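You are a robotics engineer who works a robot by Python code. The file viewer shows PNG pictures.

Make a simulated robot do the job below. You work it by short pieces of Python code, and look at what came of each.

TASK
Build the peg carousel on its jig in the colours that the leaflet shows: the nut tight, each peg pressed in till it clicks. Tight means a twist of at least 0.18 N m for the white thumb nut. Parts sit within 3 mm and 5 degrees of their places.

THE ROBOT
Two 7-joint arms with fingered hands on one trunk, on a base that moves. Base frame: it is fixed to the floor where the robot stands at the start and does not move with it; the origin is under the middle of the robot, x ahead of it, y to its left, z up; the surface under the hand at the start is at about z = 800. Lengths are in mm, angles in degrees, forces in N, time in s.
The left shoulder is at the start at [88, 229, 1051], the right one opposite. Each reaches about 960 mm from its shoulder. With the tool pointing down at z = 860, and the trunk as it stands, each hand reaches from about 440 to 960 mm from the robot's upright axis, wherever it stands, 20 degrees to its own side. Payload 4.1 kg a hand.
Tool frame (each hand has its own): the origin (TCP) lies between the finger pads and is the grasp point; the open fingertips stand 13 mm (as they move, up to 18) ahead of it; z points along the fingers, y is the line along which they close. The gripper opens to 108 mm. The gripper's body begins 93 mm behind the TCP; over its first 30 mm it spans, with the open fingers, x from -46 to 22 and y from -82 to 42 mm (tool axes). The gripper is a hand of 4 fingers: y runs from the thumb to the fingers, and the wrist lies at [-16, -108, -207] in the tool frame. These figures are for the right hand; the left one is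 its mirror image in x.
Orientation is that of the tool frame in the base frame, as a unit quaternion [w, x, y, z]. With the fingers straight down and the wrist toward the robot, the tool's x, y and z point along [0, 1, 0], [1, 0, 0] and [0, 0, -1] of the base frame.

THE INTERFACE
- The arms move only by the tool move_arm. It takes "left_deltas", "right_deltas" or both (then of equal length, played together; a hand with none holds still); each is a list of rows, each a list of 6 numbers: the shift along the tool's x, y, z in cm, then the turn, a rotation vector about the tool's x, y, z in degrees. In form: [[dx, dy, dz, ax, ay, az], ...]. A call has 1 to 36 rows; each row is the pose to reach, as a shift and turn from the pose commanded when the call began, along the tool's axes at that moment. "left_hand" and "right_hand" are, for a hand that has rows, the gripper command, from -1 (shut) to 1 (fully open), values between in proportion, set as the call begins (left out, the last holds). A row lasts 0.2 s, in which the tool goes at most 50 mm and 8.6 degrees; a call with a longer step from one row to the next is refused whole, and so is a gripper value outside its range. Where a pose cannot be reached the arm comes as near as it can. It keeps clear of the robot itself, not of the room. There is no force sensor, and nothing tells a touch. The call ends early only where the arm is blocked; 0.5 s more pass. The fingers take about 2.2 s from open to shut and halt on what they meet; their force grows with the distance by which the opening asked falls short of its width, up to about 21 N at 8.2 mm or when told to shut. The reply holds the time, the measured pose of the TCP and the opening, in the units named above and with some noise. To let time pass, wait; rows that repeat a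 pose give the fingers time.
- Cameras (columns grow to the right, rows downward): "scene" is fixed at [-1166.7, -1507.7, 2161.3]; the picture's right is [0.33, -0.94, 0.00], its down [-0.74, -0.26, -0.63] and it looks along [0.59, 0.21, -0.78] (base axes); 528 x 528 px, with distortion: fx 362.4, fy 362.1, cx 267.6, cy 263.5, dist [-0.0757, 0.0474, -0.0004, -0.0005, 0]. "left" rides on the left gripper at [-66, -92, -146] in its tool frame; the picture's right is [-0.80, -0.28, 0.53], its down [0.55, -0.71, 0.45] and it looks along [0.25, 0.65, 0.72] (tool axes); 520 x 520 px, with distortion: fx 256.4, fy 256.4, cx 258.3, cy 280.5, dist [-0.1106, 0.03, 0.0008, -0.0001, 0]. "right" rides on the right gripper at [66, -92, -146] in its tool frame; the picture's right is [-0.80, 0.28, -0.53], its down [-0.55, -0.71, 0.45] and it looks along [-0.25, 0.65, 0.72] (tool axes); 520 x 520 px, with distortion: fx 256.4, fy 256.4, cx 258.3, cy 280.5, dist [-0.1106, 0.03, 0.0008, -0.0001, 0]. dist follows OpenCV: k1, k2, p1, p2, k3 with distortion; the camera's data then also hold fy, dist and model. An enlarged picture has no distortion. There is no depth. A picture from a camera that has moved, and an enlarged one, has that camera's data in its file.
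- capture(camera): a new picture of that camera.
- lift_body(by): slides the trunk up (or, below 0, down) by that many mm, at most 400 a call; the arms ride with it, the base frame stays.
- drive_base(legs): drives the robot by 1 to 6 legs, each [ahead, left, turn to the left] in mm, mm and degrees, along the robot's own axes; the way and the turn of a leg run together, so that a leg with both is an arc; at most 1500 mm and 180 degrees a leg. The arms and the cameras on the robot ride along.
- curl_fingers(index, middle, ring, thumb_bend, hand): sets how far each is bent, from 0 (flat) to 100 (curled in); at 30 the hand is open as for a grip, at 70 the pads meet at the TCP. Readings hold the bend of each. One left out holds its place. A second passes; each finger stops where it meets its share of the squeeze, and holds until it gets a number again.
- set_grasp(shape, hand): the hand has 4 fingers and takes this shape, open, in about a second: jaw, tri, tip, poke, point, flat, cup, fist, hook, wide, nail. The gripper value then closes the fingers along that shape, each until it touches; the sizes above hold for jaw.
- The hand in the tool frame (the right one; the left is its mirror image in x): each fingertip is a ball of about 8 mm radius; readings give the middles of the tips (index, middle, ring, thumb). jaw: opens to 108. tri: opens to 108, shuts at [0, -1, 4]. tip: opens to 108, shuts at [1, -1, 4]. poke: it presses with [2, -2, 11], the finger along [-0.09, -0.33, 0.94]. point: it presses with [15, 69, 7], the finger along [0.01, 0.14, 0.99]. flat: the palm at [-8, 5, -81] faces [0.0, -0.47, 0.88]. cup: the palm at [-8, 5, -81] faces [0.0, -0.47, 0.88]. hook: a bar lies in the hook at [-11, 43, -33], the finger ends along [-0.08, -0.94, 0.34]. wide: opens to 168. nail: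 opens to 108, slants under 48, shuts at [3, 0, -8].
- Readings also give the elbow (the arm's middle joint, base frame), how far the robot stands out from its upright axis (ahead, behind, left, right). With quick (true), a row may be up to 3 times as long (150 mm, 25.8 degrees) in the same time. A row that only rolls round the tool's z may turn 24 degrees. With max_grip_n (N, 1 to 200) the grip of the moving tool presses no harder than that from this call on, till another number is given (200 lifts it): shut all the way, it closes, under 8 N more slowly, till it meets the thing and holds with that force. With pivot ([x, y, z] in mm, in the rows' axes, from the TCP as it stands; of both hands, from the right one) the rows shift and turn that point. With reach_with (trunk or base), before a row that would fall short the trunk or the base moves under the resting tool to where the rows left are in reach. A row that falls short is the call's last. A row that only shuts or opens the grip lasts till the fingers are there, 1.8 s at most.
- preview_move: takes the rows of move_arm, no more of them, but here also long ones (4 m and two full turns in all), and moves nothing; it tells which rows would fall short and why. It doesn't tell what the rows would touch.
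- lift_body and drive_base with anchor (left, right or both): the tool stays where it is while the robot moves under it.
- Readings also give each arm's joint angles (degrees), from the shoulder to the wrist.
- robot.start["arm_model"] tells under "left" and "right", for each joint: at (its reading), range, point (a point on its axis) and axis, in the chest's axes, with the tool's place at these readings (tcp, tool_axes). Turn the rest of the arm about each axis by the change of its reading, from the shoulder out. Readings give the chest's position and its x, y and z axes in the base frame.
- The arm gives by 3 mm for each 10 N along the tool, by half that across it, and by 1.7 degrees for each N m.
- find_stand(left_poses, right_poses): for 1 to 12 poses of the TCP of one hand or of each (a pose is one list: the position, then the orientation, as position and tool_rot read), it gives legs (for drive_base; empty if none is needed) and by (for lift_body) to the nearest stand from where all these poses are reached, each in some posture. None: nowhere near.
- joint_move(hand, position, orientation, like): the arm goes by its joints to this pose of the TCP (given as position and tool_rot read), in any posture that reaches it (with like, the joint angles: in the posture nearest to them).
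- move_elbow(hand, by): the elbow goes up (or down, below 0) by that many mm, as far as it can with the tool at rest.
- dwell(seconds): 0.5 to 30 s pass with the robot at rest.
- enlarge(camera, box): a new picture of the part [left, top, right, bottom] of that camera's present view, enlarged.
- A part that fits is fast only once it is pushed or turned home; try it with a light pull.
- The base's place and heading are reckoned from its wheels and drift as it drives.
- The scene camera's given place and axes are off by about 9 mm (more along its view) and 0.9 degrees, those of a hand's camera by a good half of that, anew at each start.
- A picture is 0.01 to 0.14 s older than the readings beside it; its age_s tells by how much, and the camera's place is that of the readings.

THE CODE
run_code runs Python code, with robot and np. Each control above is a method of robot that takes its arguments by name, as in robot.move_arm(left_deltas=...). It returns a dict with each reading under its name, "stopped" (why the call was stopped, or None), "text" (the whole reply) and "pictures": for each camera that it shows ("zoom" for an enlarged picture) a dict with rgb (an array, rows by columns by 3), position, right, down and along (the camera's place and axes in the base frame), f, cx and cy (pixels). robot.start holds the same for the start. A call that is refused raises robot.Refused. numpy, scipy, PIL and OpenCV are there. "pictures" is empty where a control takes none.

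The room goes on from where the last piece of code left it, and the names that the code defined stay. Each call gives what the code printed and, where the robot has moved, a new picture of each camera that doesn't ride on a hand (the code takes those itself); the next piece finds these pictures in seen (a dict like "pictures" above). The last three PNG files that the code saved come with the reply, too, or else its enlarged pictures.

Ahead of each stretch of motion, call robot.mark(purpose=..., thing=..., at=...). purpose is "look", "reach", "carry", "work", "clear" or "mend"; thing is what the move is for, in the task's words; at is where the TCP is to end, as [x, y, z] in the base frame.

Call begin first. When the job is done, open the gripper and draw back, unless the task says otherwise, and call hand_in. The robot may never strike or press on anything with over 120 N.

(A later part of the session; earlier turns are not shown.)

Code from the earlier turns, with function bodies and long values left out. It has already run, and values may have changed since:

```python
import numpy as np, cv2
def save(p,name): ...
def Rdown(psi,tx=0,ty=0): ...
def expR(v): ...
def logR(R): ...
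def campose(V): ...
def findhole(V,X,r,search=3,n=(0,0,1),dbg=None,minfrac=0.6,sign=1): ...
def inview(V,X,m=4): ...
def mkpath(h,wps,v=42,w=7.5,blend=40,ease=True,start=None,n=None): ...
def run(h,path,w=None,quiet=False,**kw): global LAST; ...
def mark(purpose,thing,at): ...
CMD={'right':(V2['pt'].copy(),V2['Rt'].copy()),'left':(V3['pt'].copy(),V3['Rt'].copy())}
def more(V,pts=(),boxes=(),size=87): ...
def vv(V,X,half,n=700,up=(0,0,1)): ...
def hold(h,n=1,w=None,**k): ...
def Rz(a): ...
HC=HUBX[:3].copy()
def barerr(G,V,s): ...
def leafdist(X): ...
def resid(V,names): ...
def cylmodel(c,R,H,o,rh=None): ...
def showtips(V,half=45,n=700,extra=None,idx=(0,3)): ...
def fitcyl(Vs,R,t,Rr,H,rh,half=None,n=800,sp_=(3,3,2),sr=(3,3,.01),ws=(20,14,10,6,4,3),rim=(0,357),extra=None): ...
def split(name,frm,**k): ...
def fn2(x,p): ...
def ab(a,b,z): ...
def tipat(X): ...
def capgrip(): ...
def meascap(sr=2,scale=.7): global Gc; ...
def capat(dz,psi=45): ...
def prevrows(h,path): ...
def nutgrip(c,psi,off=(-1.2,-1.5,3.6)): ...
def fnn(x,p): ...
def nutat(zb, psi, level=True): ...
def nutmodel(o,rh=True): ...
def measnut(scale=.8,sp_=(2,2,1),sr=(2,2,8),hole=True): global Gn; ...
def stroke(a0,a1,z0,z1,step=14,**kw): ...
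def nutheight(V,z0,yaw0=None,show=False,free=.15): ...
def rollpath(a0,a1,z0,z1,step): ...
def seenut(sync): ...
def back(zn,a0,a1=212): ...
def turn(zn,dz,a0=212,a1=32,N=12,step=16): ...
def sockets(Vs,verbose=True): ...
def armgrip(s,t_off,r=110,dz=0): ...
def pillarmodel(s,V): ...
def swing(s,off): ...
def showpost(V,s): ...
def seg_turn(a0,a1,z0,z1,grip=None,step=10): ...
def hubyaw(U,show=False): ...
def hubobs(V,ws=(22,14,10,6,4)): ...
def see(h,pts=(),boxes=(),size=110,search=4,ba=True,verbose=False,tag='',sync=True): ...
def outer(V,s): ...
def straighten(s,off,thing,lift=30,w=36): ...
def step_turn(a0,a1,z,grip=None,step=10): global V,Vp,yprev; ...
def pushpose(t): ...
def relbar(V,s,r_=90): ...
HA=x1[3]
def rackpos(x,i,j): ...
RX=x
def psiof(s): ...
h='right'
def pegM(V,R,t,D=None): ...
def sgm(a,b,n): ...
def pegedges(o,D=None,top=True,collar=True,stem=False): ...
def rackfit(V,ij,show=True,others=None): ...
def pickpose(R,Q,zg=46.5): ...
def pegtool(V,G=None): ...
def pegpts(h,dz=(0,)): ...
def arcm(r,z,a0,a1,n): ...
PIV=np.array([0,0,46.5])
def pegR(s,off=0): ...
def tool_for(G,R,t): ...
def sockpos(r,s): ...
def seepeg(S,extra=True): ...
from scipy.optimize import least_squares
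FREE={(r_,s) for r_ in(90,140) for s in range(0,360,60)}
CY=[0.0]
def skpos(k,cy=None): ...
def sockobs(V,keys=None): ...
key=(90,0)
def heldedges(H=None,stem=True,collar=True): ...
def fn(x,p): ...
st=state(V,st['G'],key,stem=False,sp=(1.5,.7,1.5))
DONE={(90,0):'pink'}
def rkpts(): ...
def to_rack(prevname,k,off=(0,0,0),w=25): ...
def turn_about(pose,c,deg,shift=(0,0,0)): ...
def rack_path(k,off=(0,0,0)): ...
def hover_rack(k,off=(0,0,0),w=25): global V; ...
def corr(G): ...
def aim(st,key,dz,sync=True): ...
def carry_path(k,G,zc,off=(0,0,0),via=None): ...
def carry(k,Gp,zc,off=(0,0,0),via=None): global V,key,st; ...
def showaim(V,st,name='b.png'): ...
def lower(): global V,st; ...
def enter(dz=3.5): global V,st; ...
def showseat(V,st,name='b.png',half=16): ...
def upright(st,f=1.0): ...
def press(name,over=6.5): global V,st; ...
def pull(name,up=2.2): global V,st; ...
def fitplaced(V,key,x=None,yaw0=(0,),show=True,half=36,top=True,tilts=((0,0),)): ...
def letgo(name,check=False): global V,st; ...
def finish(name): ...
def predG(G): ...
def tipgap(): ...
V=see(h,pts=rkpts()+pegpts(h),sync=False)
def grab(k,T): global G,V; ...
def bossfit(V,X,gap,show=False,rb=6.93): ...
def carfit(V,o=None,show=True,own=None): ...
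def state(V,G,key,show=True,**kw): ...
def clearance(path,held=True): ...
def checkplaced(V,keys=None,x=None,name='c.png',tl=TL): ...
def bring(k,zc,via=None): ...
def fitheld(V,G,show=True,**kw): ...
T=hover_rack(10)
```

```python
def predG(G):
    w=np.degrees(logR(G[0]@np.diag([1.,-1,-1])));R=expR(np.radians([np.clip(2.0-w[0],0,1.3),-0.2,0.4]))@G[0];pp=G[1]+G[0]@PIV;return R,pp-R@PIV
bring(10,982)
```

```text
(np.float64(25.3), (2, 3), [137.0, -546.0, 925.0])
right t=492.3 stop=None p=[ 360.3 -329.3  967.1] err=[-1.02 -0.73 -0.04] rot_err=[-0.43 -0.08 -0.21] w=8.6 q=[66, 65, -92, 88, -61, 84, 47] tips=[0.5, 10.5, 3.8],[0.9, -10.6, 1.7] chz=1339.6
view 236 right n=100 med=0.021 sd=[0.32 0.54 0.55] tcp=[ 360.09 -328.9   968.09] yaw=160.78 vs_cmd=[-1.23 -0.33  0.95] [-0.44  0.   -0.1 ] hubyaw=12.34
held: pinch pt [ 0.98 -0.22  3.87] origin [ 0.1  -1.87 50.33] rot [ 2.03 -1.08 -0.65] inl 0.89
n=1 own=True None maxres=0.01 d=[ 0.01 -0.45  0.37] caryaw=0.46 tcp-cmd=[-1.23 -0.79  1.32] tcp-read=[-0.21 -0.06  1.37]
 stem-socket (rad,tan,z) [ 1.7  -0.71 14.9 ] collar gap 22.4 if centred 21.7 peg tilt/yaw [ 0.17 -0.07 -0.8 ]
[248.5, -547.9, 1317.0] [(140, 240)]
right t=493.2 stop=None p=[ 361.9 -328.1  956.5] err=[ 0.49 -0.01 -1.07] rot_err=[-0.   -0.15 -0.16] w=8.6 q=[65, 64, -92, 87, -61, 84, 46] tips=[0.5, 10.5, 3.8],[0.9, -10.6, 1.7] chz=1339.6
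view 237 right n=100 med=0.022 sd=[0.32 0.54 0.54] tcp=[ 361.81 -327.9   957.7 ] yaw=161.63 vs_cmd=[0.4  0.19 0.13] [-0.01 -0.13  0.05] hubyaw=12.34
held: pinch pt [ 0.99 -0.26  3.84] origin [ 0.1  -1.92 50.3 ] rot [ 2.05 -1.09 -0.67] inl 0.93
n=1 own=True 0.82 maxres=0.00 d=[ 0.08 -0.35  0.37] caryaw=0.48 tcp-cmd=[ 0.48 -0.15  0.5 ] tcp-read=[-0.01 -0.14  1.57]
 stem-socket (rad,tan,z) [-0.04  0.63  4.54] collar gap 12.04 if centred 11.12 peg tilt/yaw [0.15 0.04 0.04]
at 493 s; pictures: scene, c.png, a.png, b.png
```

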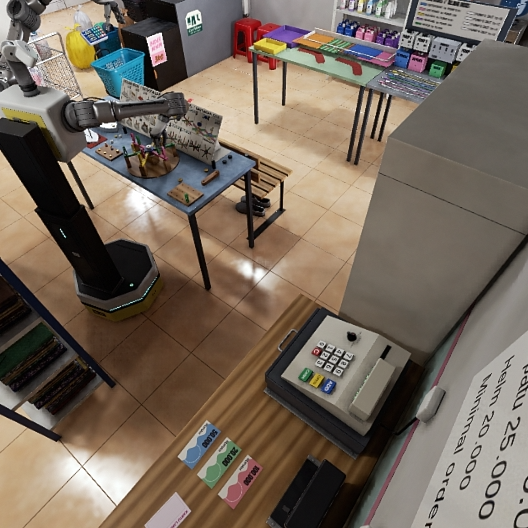

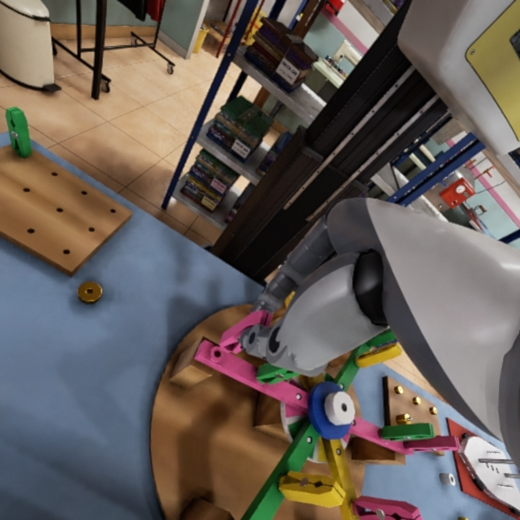

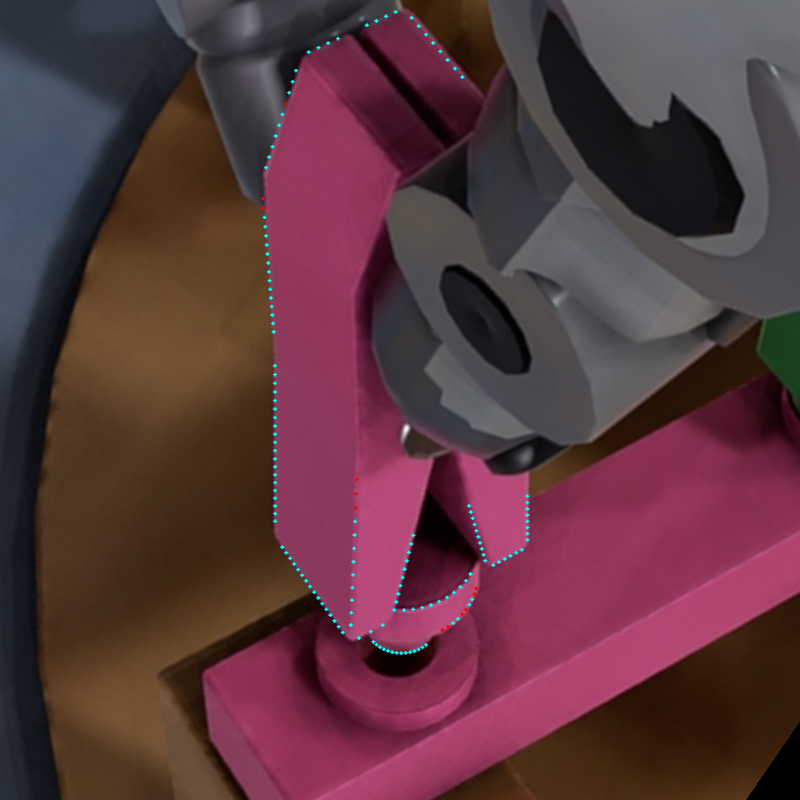

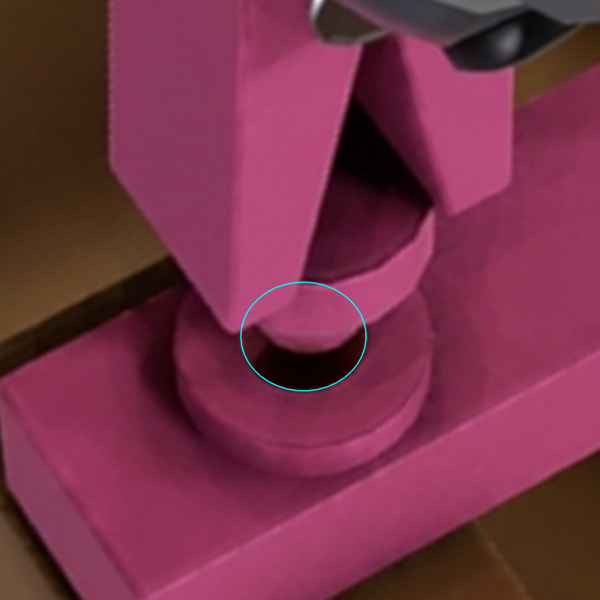

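```python
enter();assert np.linalg.norm(st['e'][:2])<1.0
rot=finish('pink peg')
```

```text
right t=494.3 stop=None p=[ 361.4 -326.9  949.6] err=[-0.04  1.19  0.07] rot_err=[ 0.07 -0.27 -0.16] w=8.6 q=[65, 63, -92, 86, -62, 83, 46] tips=[0.5, 10.5, 3.8],[0.9, -10.6, 1.7] chz=1338.8
view 238 right n=100 med=0.053 sd=[0.31 0.55 0.53] tcp=[ 360.74 -326.73  951.16] yaw=161.56 vs_cmd=[-0.7   1.36  1.63] [-0.02 -0.16 -0.03] hubyaw=12.09
held: pinch pt [ 0.92 -0.06  3.61] origin [ 1.   -2.52 50.04] rot [ 3.04  0.11 -0.58] inl 0.87
n=1 own=True 0.87 maxres=0.01 d=[ 0.16 -0.22  0.36] caryaw=0.38 tcp-cmd=[-0.53  1.15  1.99] tcp-read=[-0.5  -0.05  1.93]
 stem-socket (rad,tan,z) [ 0.08  0.29 -1.75] collar gap 5.75 if centred 5.33 peg tilt/yaw [ 1.14 -1.16  0.  ]
right t=495.6 stop=None p=[ 362.9 -327.3  944. ] err=[0.99 1.74 4.3 ] rot_err=[ 0.16 -0.2  -0.17] w=8.7 q=[64, 62, -92, 85, -62, 83, 45] tips=[0.5, 10.5, 3.8],[0.9, -10.6, 1.7] chz=1337.9
view 239 right n=100 med=0.023 sd=[0.31 0.55 0.53] tcp=[ 361.5  -327.02  944.71] yaw=161.60 vs_cmd=[-0.41  2.03  5.01] [ 0.07 -0.14  0.01] hubyaw=12.12
held: pinch pt [ 1.1  -0.12  2.5 ] origin [ 0.88 -1.96 48.96] rot [ 2.27 -0.26 -0.58] inl 0.83
n=1 own=True 0.81 maxres=0.01 d=[ 0.07 -0.47  0.35] caryaw=0.40 tcp-cmd=[-0.35  1.55  5.36] tcp-read=[-1.34 -0.19  1.06]
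 stem-socket (rad,tan,z) [ 0.15  0.35 -7.13] collar gap 0.37 if centred -0.12 peg tilt/yaw [ 0.33 -0.73  0.01]
right t=496.5 stop=None p=[ 362.2 -329.3  945.7] err=[ 0.24  0.26 -1.56] rot_err=[ 0.19 -0.04 -0.01] w=8.6 q=[64, 63, -92, 86, -62, 83, 45] tips=[0.5, 10.5, 3.8],[0.9, -10.6, 1.7] chz=1338.7
view 240 right n=100 med=0.023 sd=[0.32 0.55 0.53] tcp=[ 361.61 -328.81  947.05] yaw=161.62 vs_cmd=[-0.35  0.74 -0.2 ] [0.08 0.05 0.02] hubyaw=12.14
held: pinch pt [ 1.38 -1.08  2.48] origin [ 0.06 -2.44 48.95] rot [ 1.68 -1.62 -0.66] inl 0.87
n=1 own=True 0.7 maxres=0.01 d=[ 0.09 -0.44  0.35] caryaw=0.38 tcp-cmd=[-0.26  0.29  0.14] tcp-read=[-0.5   0.04  1.69]
 stem-socket (rad,tan,z) [ 0.84  1.33 -4.81] collar gap 2.69 if centred 0.04 peg tilt/yaw [-0.45  0.59  0.11]
right t=497.5 stop=None p=[ 362.5 -329.4  945.3] err=[ 0.54  0.16 -0.36] rot_err=[ 0.19 -0.04 -0.01] w=8.7 q=[64, 63, -92, 86, -62, 83, 45] tips=[1.6, 11.2, 4.1],[0.3, -12.4, 3.3] chz=1338.9
right t=499.2 stop=None p=[ 363.1 -329.7  943.7] err=[ 1.14 -0.14 -1.96] rot_err=[ 0.19 -0.04 -0.01] w=26.6 q=[64, 63, -92, 86, -62, 83, 45] tips=[-0.3, 19.3, 3.7],[-0.6, -21.4, 2.6] chz=1338.9
view 241 right n=100 med=0.036 sd=[0.32 0.56 0.53] tcp=[ 362.43 -329.27  945.22] yaw=161.60 vs_cmd=[ 0.47  0.29 -0.43] [ 0.16 -0.05 -0.  ] hubyaw=12.56
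(140, 240) offset rad,tan,z [-0.11  0.52 -0.08] lean rad,tan [-0.16  0.82] yaw 1.36 inl [0.68] caryaw 0.38
at 499 s; pictures: scene, a.png, b.png, c.png
```

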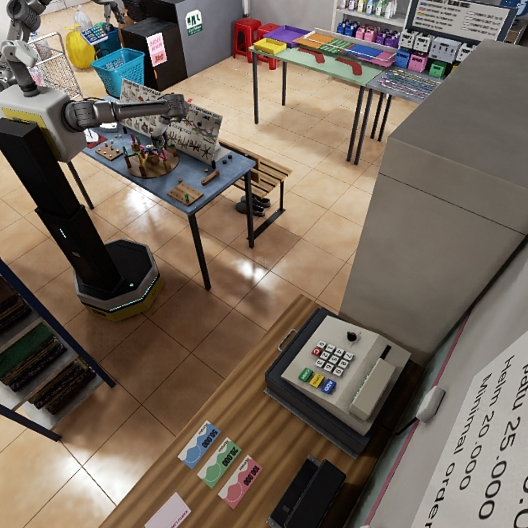

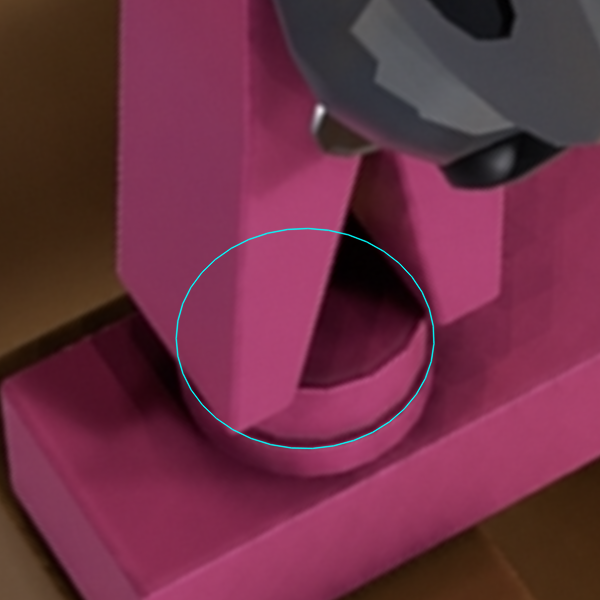

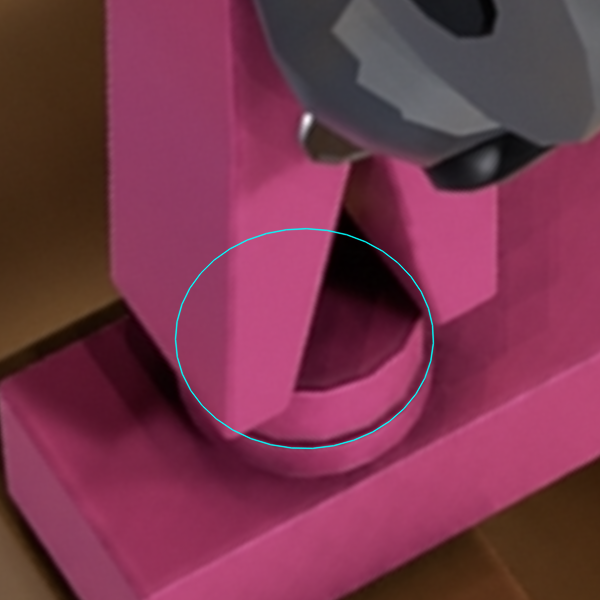

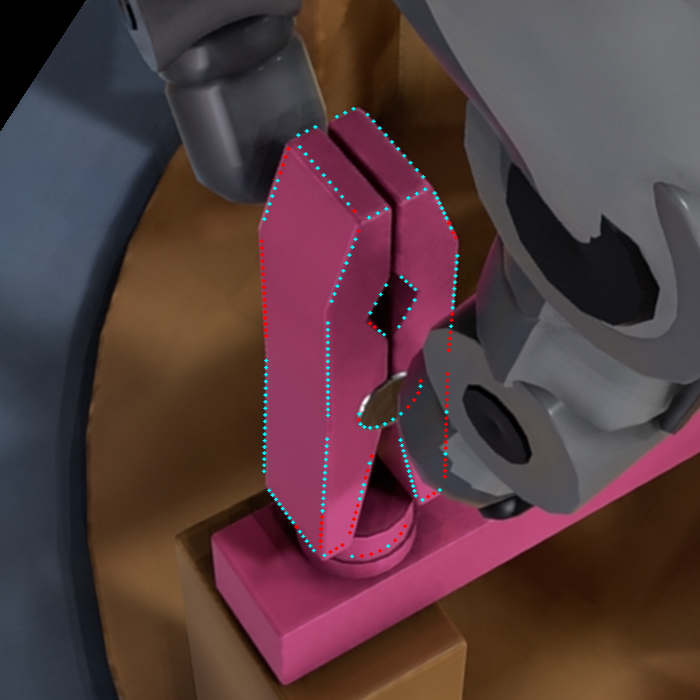

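```python
CY[0]=0.6
T=hover_rack(11);G=grab(11,T)
```

```text
right t=501.9 stop=None p=[ 124.7 -589.8  893.6] err=[ 0.96 -0.34 -3.4 ] rot_err=[0.41 0.02 0.06] w=26.9 q=[42, 97, -101, 95, -67, 66, 10] tips=[-0.3, 19.3, 3.7],[-0.6, -21.4, 2.6] chz=1340.1
view 242 right n=0 med=-1.000 sd=[0.7 0.7 0.7] tcp=[ 124.07 -589.26  894.6 ] yaw=161.93 vs_cmd=[ 0.33  0.2  -2.4 ] [0.39 0.29 0.13] hubyaw=0.00
rack [(2, 3)] off [-0.45  0.3  -0.16] sd [0.3  0.33 0.51] own [-0.01  0.    0.13 -0.09  1.32] inl [0.84]
move [ -1.18   1.25 -30.97] yaw 163.13
right t=503.0 stop=None p=[ 123.8 -588.4  861.5] err=[ 0.91 -0.39 -2.14] rot_err=[-0.02 -0.16 -0.38] w=26.9 q=[40, 93, -101, 92, -68, 63, 10] tips=[-0.3, 19.3, 3.7],[-0.6, -21.4, 2.6] chz=1340.1
view 243 right n=0 med=-1.000 sd=[0.7 0.7 0.7] tcp=[ 122.88 -588.02  862.57] yaw=162.91 vs_cmd=[-0.02 -0.   -1.06] [-0.1   0.02 -0.22] hubyaw=0.00
rack [(2, 3)] off [-0.49  0.02 -0.08] sd [0.31 0.33 0.48] own [-0.01  0.    0.02  0.02  1.22] inl [0.81]
pinch point in tool [ 1.27 -0.75  2.15]
right t=504.7 stop=None p=[ 124.1 -587.2  863.7] err=[1.21 0.81 0.06] rot_err=[-0.02 -0.16 -0.38] w=6.5 q=[40, 93, -101, 93, -68, 63, 10] tips=[1.8, 9.1, 4.4],[0.4, -12.9, 3.0] chz=1340.1
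view 244 right n=0 med=-1.000 sd=[0.7 0.7 0.7] tcp=[ 123.08 -587.4   863.81] yaw=162.90 vs_cmd=[0.18 0.61 0.17] [-0.12  0.05 -0.23] hubyaw=0.00
held: pinch pt [ 2.4  -2.13  2.21] origin [ 1.55 -1.57 48.7 ] rot [-0.66 -1.07 -3.26] inl 0.7
at 505 s; pictures: scene, a.png
```

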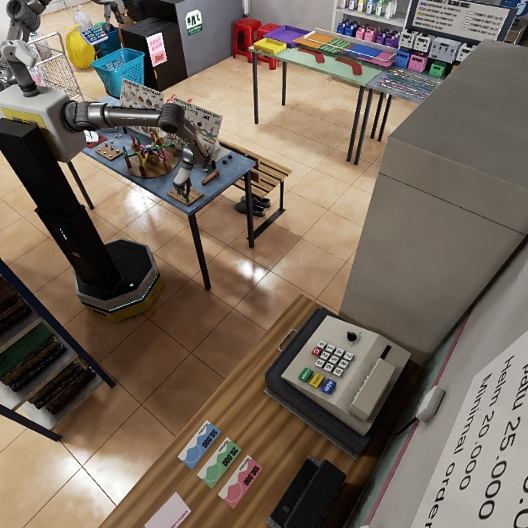

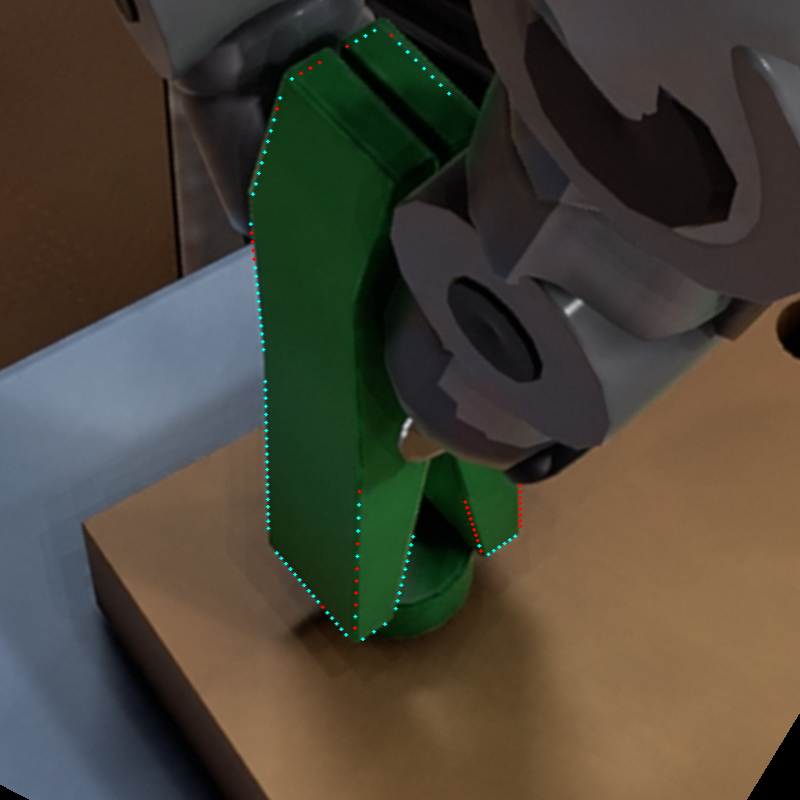

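```python
allq=[(i,j) for i in range(3) for j in range(4)]
more(V,[rackpos(RX,*q)+[dx,dy,1] for q in allq for dx in(-6,6) for dy in(-6,6)])
o={}
for q in allq:
    X=rackpos(RX,*q)+[0,0,1]
    if q!=(2,3) and inview(V,X):
        f=findhole(V,X,3.6,search=4)
        if f:o[q]=f[0];print(q,(f[0]-X).round(2),round(f[1],2),round(f[2],2))
c=campose(V)[1]
def rs(d): 
    return np.concatenate([((c+d)+(o[q]-c)*(815-c[2]-d[2])/(o[q]-c)[2]-rackpos(RX,*q))[:2] for q in o]+[d*.03])
s=least_squares(rs,np.zeros(3),loss='soft_l1',f_scale=.2);print(s.x,s.fun.round(2))
pt=V['pt']+s.x;print('base of peg in tool',V['Rt'].T@(rackpos(RX,2,3)-pt))
save(vv(V,rackpos(RX,1,2),90,900),'b.png')
```

```text
(0, 0) [0.15 0.4  0.  ] 3.6 1.0
(0, 1) [0.11 0.38 0.  ] 3.6 1.0
(0, 2) [0.08 0.39 0.  ] 3.6 1.0
(0, 3) [0.08 0.42 0.  ] 3.61 1.0
(1, 0) [0.23 0.41 0.  ] 3.59 1.0
(1, 1) [0.19 0.37 0.  ] 3.6 1.0
(1, 2) [0.18 0.4  0.  ] 3.6 1.0
(1, 3) [0.16 0.41 0.  ] 3.61 1.0
(2, 0) [0.29 0.42 0.  ] 3.59 1.0
(2, 1) [0.28 0.42 0.  ] 3.59 1.0
(2, 2) [0.26 0.42 0.  ] 3.6 1.0
[-0.18 -0.47  0.09] [-0.01  0.02 -0.05 -0.03 -0.09 -0.03 -0.09 -0.02  0.05  0.03  0.01 -0.02 -0.01 -0.01 -0.03 -0.03  0.09  0.05  0.08  0.03  0.05  0.01 -0.01 -0.01  0.  ]
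base of peg in tool [ 1.15 -1.28 49.9 ]
at 505 s; pictures: b.png
```

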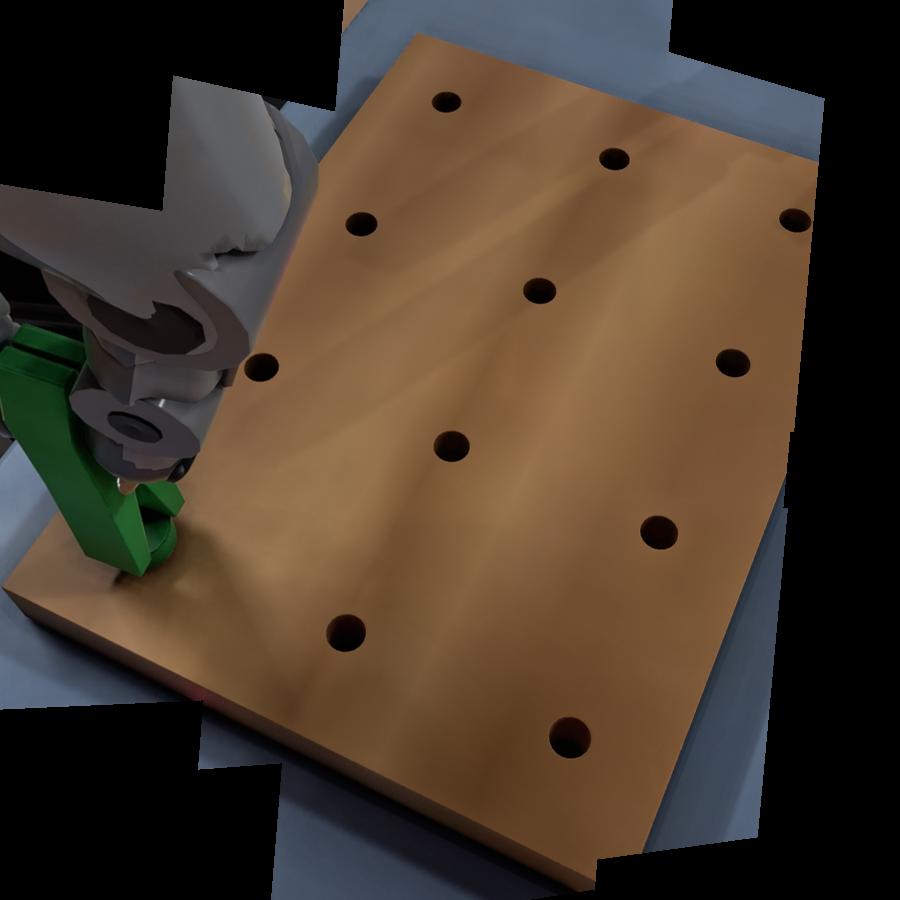

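```python
G,R,t,p=fitheld(V,(expR(np.radians([0,-.5,-3]))@np.diag([1.,-1,-1]),np.array([1.15,-1.28,49.9])),sp=(1,1,.15),stem=False,collar=False)
bring(11,985)
```

```text
held: pinch pt [ 1.27 -0.22  3.42] origin [ 1.36 -1.28 49.91] rot [ 1.3   0.16 -4.25] inl 0.74
(np.float64(28.2), (90, 300), [495.0, -301.0, 973.0])
right t=508.4 stop=None p=[ 497.8 -297.7  967.4] err=[-1.11  0.06  0.76] rot_err=[-0.1  -0.21 -0.39] w=6.5 q=[78, 41, -97, 63, -82, 103, -3] tips=[1.0, 8.8, 4.3],[0.4, -12.9, 3.0] chz=1336.1
view 245 right n=114 med=0.023 sd=[0.12 0.12 0.13] tcp=[ 498.09 -297.78  968.49] yaw=-141.66 vs_cmd=[-0.83 -0.01  1.85] [-0.32 -0.14 -0.2 ] hubyaw=12.74
held: pinch pt [ 1.51 -0.99  3.17] origin [ 1.12 -2.57 49.64] rot [ 1.95 -0.46 -1.41] inl 0.86
n=1 own=True None maxres=0.02 d=[ 0.21 -0.51  0.34] caryaw=0.82 tcp-cmd=[-0.6  -0.55  2.17] tcp-read=[ 0.51 -0.62  1.41]
 stem-socket (rad,tan,z) [ 0.3  -0.75 15.91] collar gap 23.41 if centred 24.29 peg tilt/yaw [-0.15  0.06 -2.87]
[346.6, -411.2, 1317.1] [(140, 300)]
right t=509.5 stop=None p=[ 499.9 -296.3  956. ] err=[ 1.4   1.45 -0.9 ] rot_err=[ 0.37 -0.06  0.22] w=6.5 q=[78, 41, -98, 63, -84, 101, -5] tips=[1.0, 8.8, 4.3],[0.4, -12.9, 3.0] chz=1336.1
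view 246 right n=114 med=0.025 sd=[0.12 0.11 0.13] tcp=[ 498.93 -296.88  956.28] yaw=-138.42 vs_cmd=[ 0.44  0.87 -0.62] [ 0.3  -0.14  0.37] hubyaw=12.75
held: pinch pt [ 1.47 -1.    3.11] origin [ 1.14 -2.59 49.58] rot [ 1.96 -0.39 -1.33] inl 0.84
n=1 own=True 0.69 maxres=0.03 d=[ 0.25 -0.48  0.33] caryaw=0.87 tcp-cmd=[ 0.71  0.38 -0.3 ] tcp-read=[-0.7  -1.08  0.59]
 stem-socket (rad,tan,z) [0.12 1.   3.75] collar gap 11.25 if centred 9.66 peg tilt/yaw [0.31 0.05 0.25]
at 509 s; pictures: scene, c.png, a.png, b.png
```

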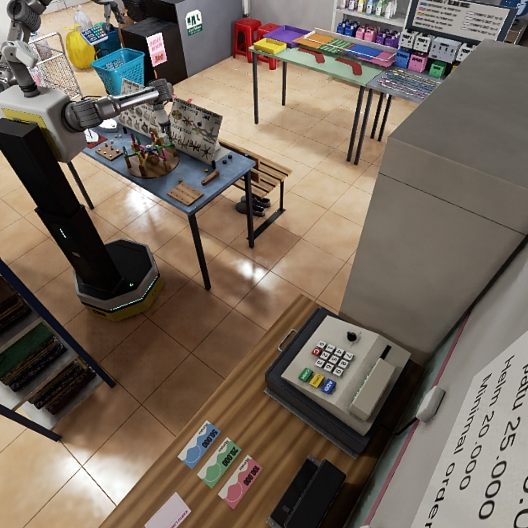

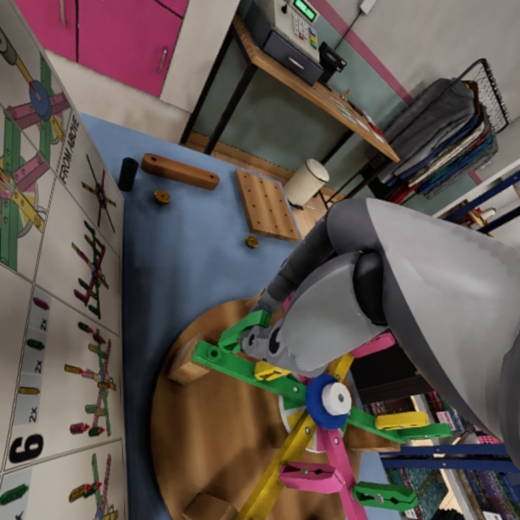

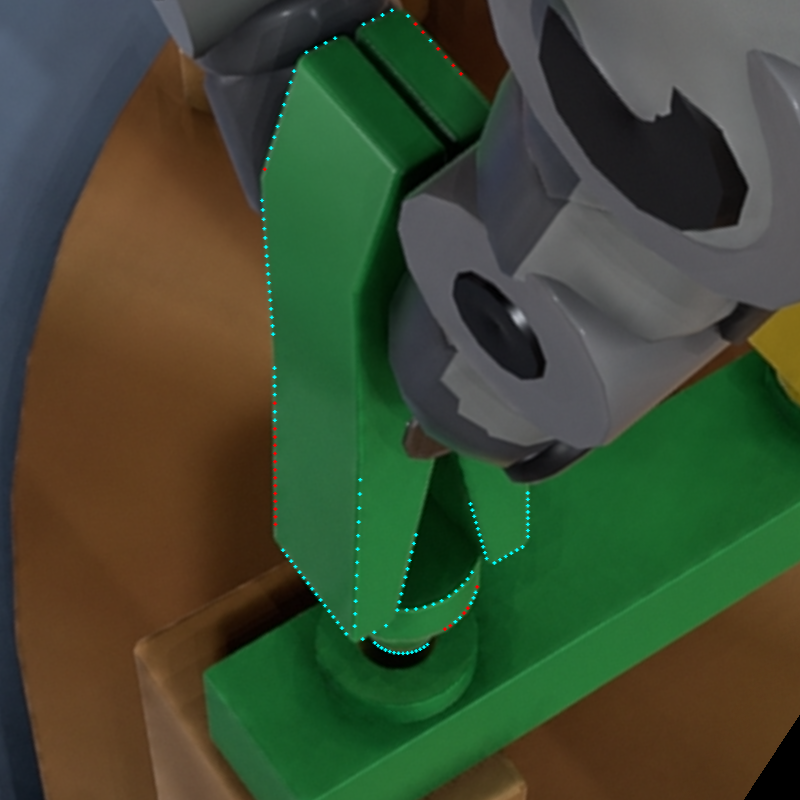

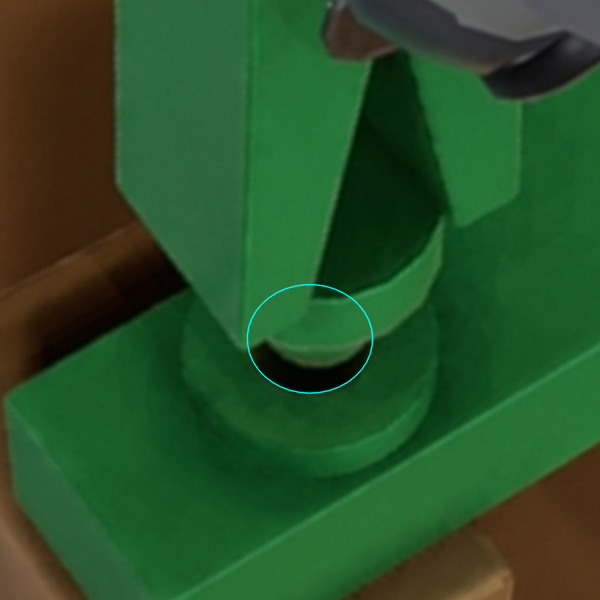

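```python
enter();assert np.linalg.norm(st['e'][:2])<1.0
press('green peg')
```

```text
right t=510.6 stop=None p=[ 499.4 -296.4  948.8] err=[ 0.82  1.31 -0.05] rot_err=[-0.13 -0.29 -0.36] w=6.2 q=[77, 40, -98, 62, -84, 101, -5] tips=[1.0, 8.8, 4.3],[0.4, -12.9, 3.0] chz=1335.8
view 247 right n=112 med=0.016 sd=[0.13 0.11 0.14] tcp=[ 498.98 -297.52  950.48] yaw=-138.97 vs_cmd=[0.41 0.19 1.64] [-0.2  -0.32 -0.29] hubyaw=12.71
held: pinch pt [ 1.29 -0.58  2.89] origin [ 0.38 -2.44 49.34] rot [ 2.3  -1.09 -1.6 ] inl 0.8
n=1 own=True 0.56 maxres=0.01 d=[ 0.1  -0.34  0.37] caryaw=0.94 tcp-cmd=[ 0.51 -0.15  2.01] tcp-read=[-0.31 -1.46  2.05]
 stem-socket (rad,tan,z) [-0.06  0.11 -1.74] collar gap 5.76 if centred 5.66 peg tilt/yaw [ 0.45  0.34 -0.11]
right t=511.9 stop=None p=[ 500.3 -296.2  942. ] err=[1.65 1.15 3.3 ] rot_err=[-0.08 -0.45 -0.51] w=6.3 q=[77, 40, -98, 61, -85, 101, -5] tips=[1.0, 8.8, 4.3],[0.4, -12.9, 3.0] chz=1335.6
view 248 right n=113 med=0.018 sd=[0.11 0.11 0.14] tcp=[ 498.98 -297.19  943.49] yaw=-139.01 vs_cmd=[0.33 0.16 4.79] [-0.22 -0.42 -0.33] hubyaw=12.67
held: pinch pt [ 1.87 -1.49  1.02] origin [ 0.85 -2.61 47.5 ] rot [ 1.39 -1.24 -1.34] inl 0.81
n=1 own=True 0.61 maxres=0.00 d=[ 0.11 -0.32  0.37] caryaw=0.97 tcp-cmd=[ 0.44 -0.16  5.16] tcp-read=[-1.21 -1.3   1.86]
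 stem-socket (rad,tan,z) [ 0.18  0.45 -6.89] collar gap 0.61 if centred -0.28 peg tilt/yaw [-0.4   0.41 -0.43]
at 512 s; pictures: scene, b.png, a.png
```

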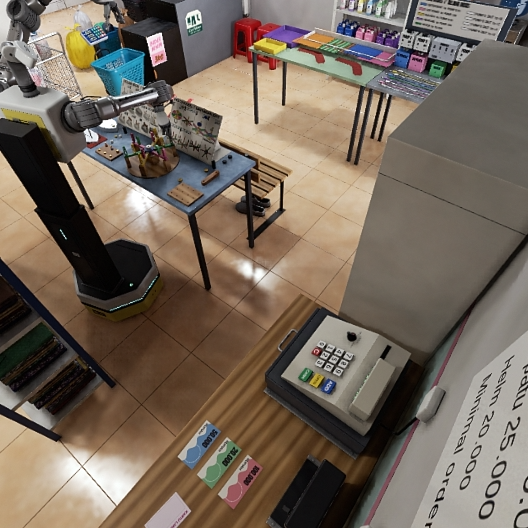

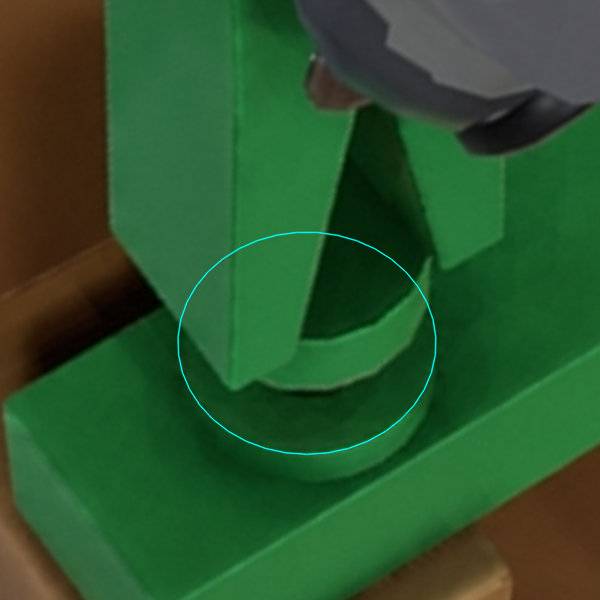

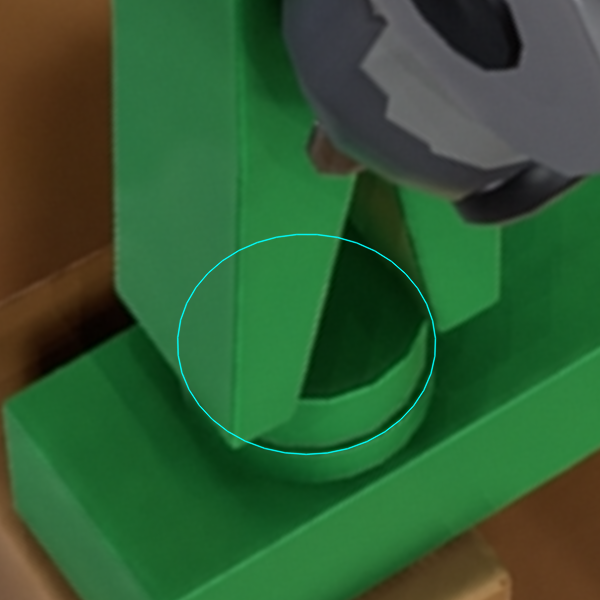

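```python
p0,R0=CMD[h];z=st['pt'][2];u=upright(st,.8);tan=Rz(HA+300)@[0,1,0]
r=run(h,[(np.r_[p0[:2],z-2]+u,R0),(np.r_[p0[:2],z+2.2]+u-tan*.6,R0),(np.r_[p0[:2],z+2.2]+u-tan*2.5,R0)])
V=seepeg(st['S']);CY[0]=V['hubyaw']-HA+.1;st=state(V,st['G'],key,stem=False,sp=(1.5,1,1));showseat(V,st,'b.png');save(st['p'],'a.png')
```

```text
right t=513.0 stop=None p=[ 497.3 -298.4  944.6] err=[ 0.89  0.59 -1.46] rot_err=[-0.03 -0.34 -0.36] w=6.2 q=[77, 40, -98, 62, -85, 101, -5] tips=[1.0, 8.8, 4.3],[0.4, -12.9, 3.0] chz=1335.5
view 249 right n=113 med=0.016 sd=[0.11 0.11 0.14] tcp=[ 496.75 -298.58  945.77] yaw=-138.94 vs_cmd=[ 0.34  0.41 -0.29] [-0.14 -0.35 -0.26] hubyaw=12.21
held: pinch pt [ 2.19 -2.18  1.28] origin [ 1.54 -3.89 47.74] rot [ 2.11 -0.78 -0.93] inl 0.9
n=1 own=True 0.63 maxres=0.05 d=[ 0.42 -0.49  0.28] caryaw=0.20 tcp-cmd=[ 0.8  -0.1  -0.05] tcp-read=[-0.08 -0.69  1.41]
 stem-socket (rad,tan,z) [ 0.79  1.26 -5.01] collar gap 2.49 if centred 0.05 peg tilt/yaw [0.33 0.03 0.  ]
at 513 s; pictures: scene, b.png, a.png
```

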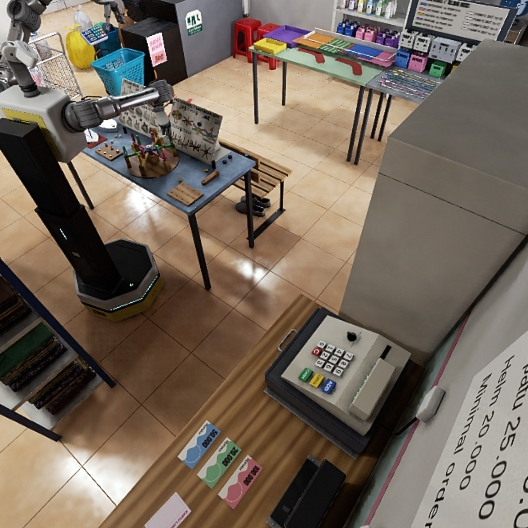

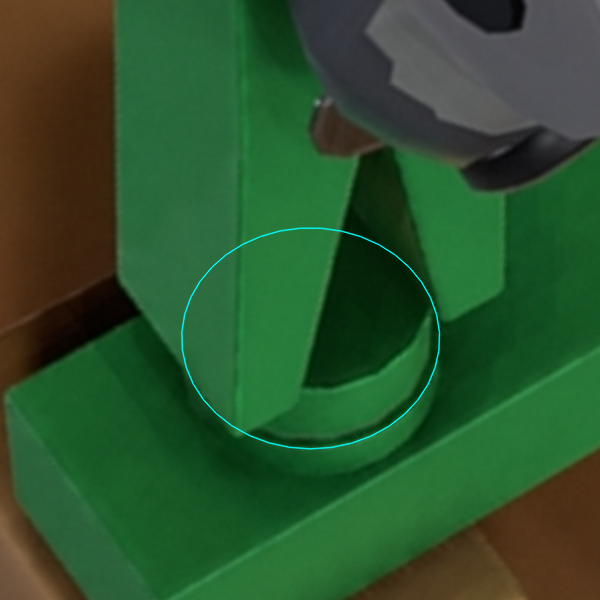

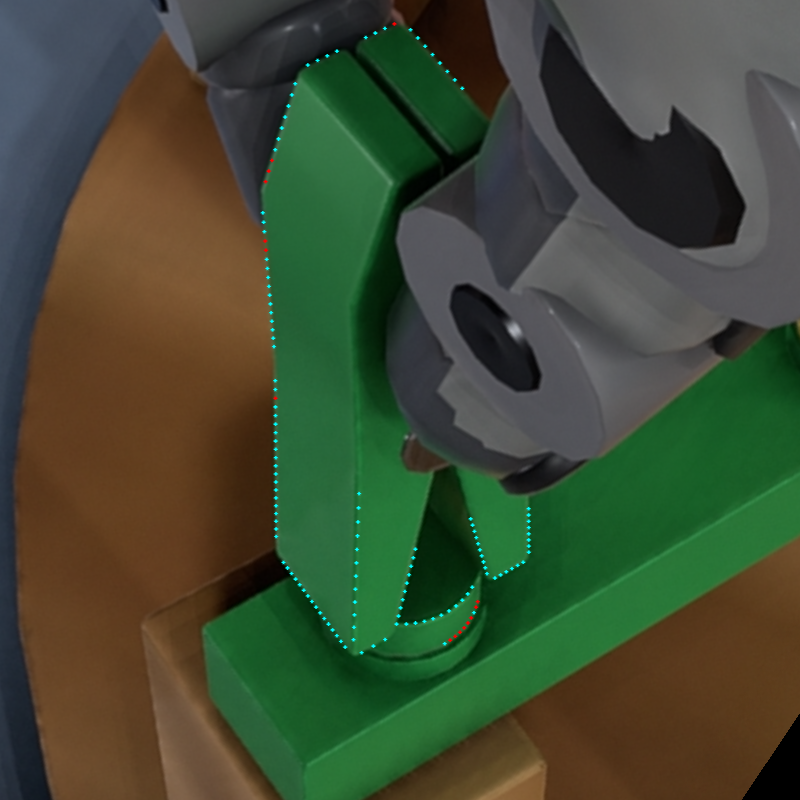

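```python
p0,R0=CMD[h];mark('clear','green peg',p0+[0,0,45]);T=(p0+[0,0,-2.0]-tan*.4,R0)
r=run(h,[T,T],max_grip_n=4)
r=hold(h,1,w=25)
FREE.discard(key);DONE[key]='green peg'
V=seepeg(st['S']);CY[0]=V['hubyaw']-HA
y,rot,p=fitplaced(V,key,yaw0=(-7,0,7));save(p,'c.png')
_=checkplaced(V,[k for k in DONE if k!=key],name='b.png')
```

```text
right t=514.6 stop=None p=[ 496.5 -298.4  943.8] err=[ 0.39  0.85 -0.26] rot_err=[-0.08 -0.45 -0.36] w=10.0 q=[77, 40, -98, 62, -85, 100, -5] tips=[1.5, 9.6, 5.0],[0.0, -13.6, 3.6] chz=1335.6
right t=516.3 stop=None p=[ 496.5 -298.7  943.5] err=[ 0.39  0.55 -0.56] rot_err=[-0.09 -0.19 -0.36] w=25.9 q=[77, 40, -98, 62, -85, 101, -5] tips=[-0.8, 20.3, 3.8],[-0.8, -21.4, 3.0] chz=1335.6
view 250 right n=113 med=0.021 sd=[0.11 0.11 0.13] tcp=[ 496.08 -299.44  944.16] yaw=-138.94 vs_cmd=[-0.04 -0.18  0.1 ] [-0.15 -0.29 -0.26] hubyaw=11.99
(140, 300) offset rad,tan,z [ 0.02 -0.06 -0.04] lean rad,tan [-0.71 -1.51] yaw 3.09 inl [0.8] caryaw 0.19
(90, 0) offset rad,tan,z [-0.11 -0.37  0.15] lean rad,tan [-0.5   1.21] yaw -3.53 inl [0.84] caryaw 0.19
(90, 120) offset rad,tan,z [-0.11 -0.08  0.31] lean rad,tan [-0.29 -0.35] yaw -0.79 inl [0.78] caryaw 0.19
(90, 180) offset rad,tan,z [-0.11 -0.12 -0.06] lean rad,tan [ 0.87 -1.23] yaw -0.91 inl [0.45] caryaw 0.19
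(90, 240) offset rad,tan,z [-0.03  0.07 -0.44] lean rad,tan [-0.53  3.13] yaw 0.07 inl [0.03] caryaw 0.19
(90, 300) offset rad,tan,z [ 0.13  0.31 -0.72] lean rad,tan [ 0.4  -1.51] yaw 5.16 inl [0.09] caryaw 0.19
(140, 120) offset rad,tan,z [-0.02  0.11  0.21] lean rad,tan [0.1 0.2] yaw 0.56 inl [0.8] caryaw 0.19
(140, 180) offset rad,tan,z [-0.18 -0.41  0.07] lean rad,tan [ 1.78 -0.65] yaw -0.3 inl [0.16] caryaw 0.19
(140, 240) offset rad,tan,z [-0.09 -0.03  0.02] lean rad,tan [ 0.37 -2.58] yaw 7.12 inl [0.2] caryaw 0.19
at 516 s; pictures: scene, c.png, b.png
```

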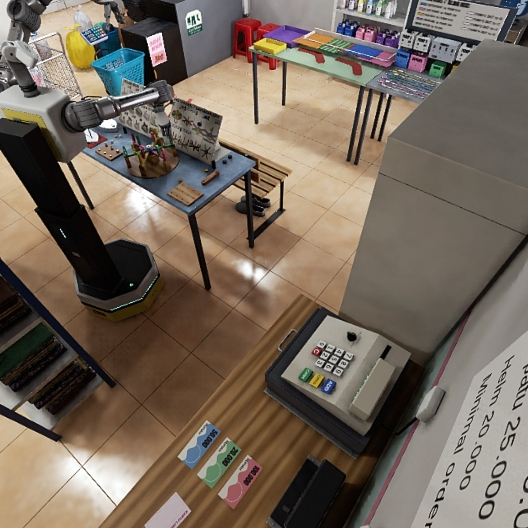

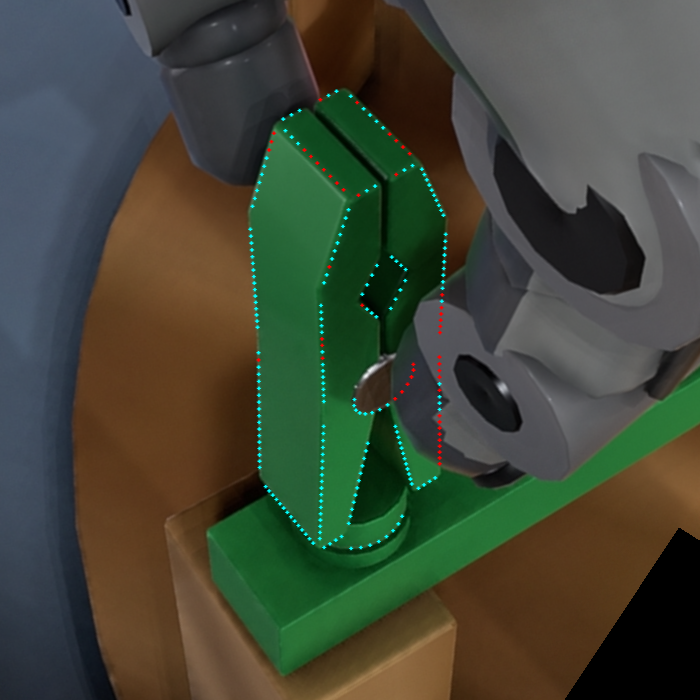

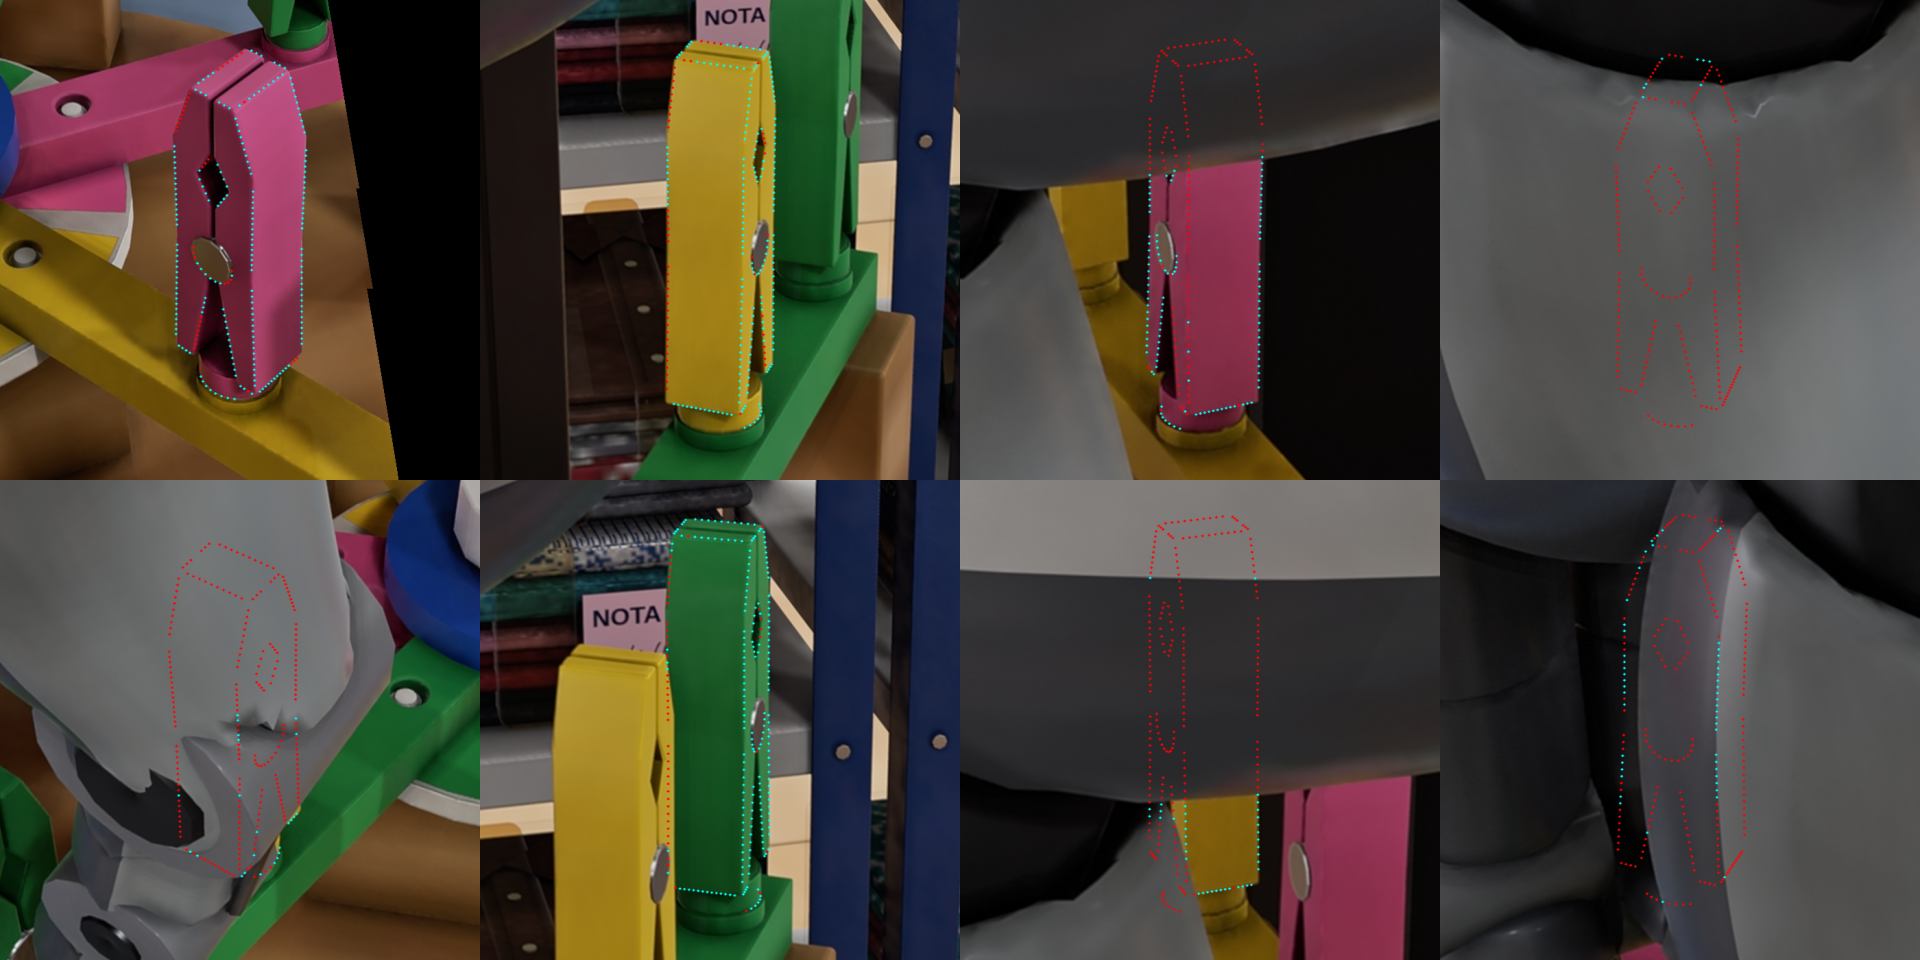

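```python
p0,R0=CMD[h];end=np.array([368.,-128,1135])
path=mkpath(h,[(np.r_[p0[:2],1015],R0),(end,Rdown(212))],v=44,blend=30)
t=prevrows(h,path);print(t,len(path));assert t.startswith('every row')
mark('clear','peg carousel',end)
r=run(h,path,w=108,max_grip_n=200)
V=see(h,pts=[skpos(k)+[dx,dy,z] for k in DONE for z in(0,30,62) for dx in(-9,9) for dy in(-9,9)]+[HC+[0,0,30]],sync=False)
save(vv(V,HC+[0,0,30],200,1400),'a.png');save(V['full'],'c.png')
```

```text
every row is in reach 9
right t=518.6 stop=None p=[ 368.4 -127.1 1134.8] err=[ 0.4  0.9 -0.2] rot_err=[-0.16 -0.04  0.  ] w=101.0 q=[96, 40, -95, 93, -58, 101, 36] tips=[0.5, 60.7, 2.4],[-7.5, -61.4, 1.6] chz=1333.9
view 251 right n=102 med=0.055 sd=[0.36 0.23 0.6 ] tcp=[ 367.54 -126.93 1135.3 ] yaw=-147.80 vs_cmd=[-0.46  1.07  0.3 ] [-0.26 -0.    0.2 ] hubyaw=11.99
at 522 s; pictures: scene, a.png, c.png
```

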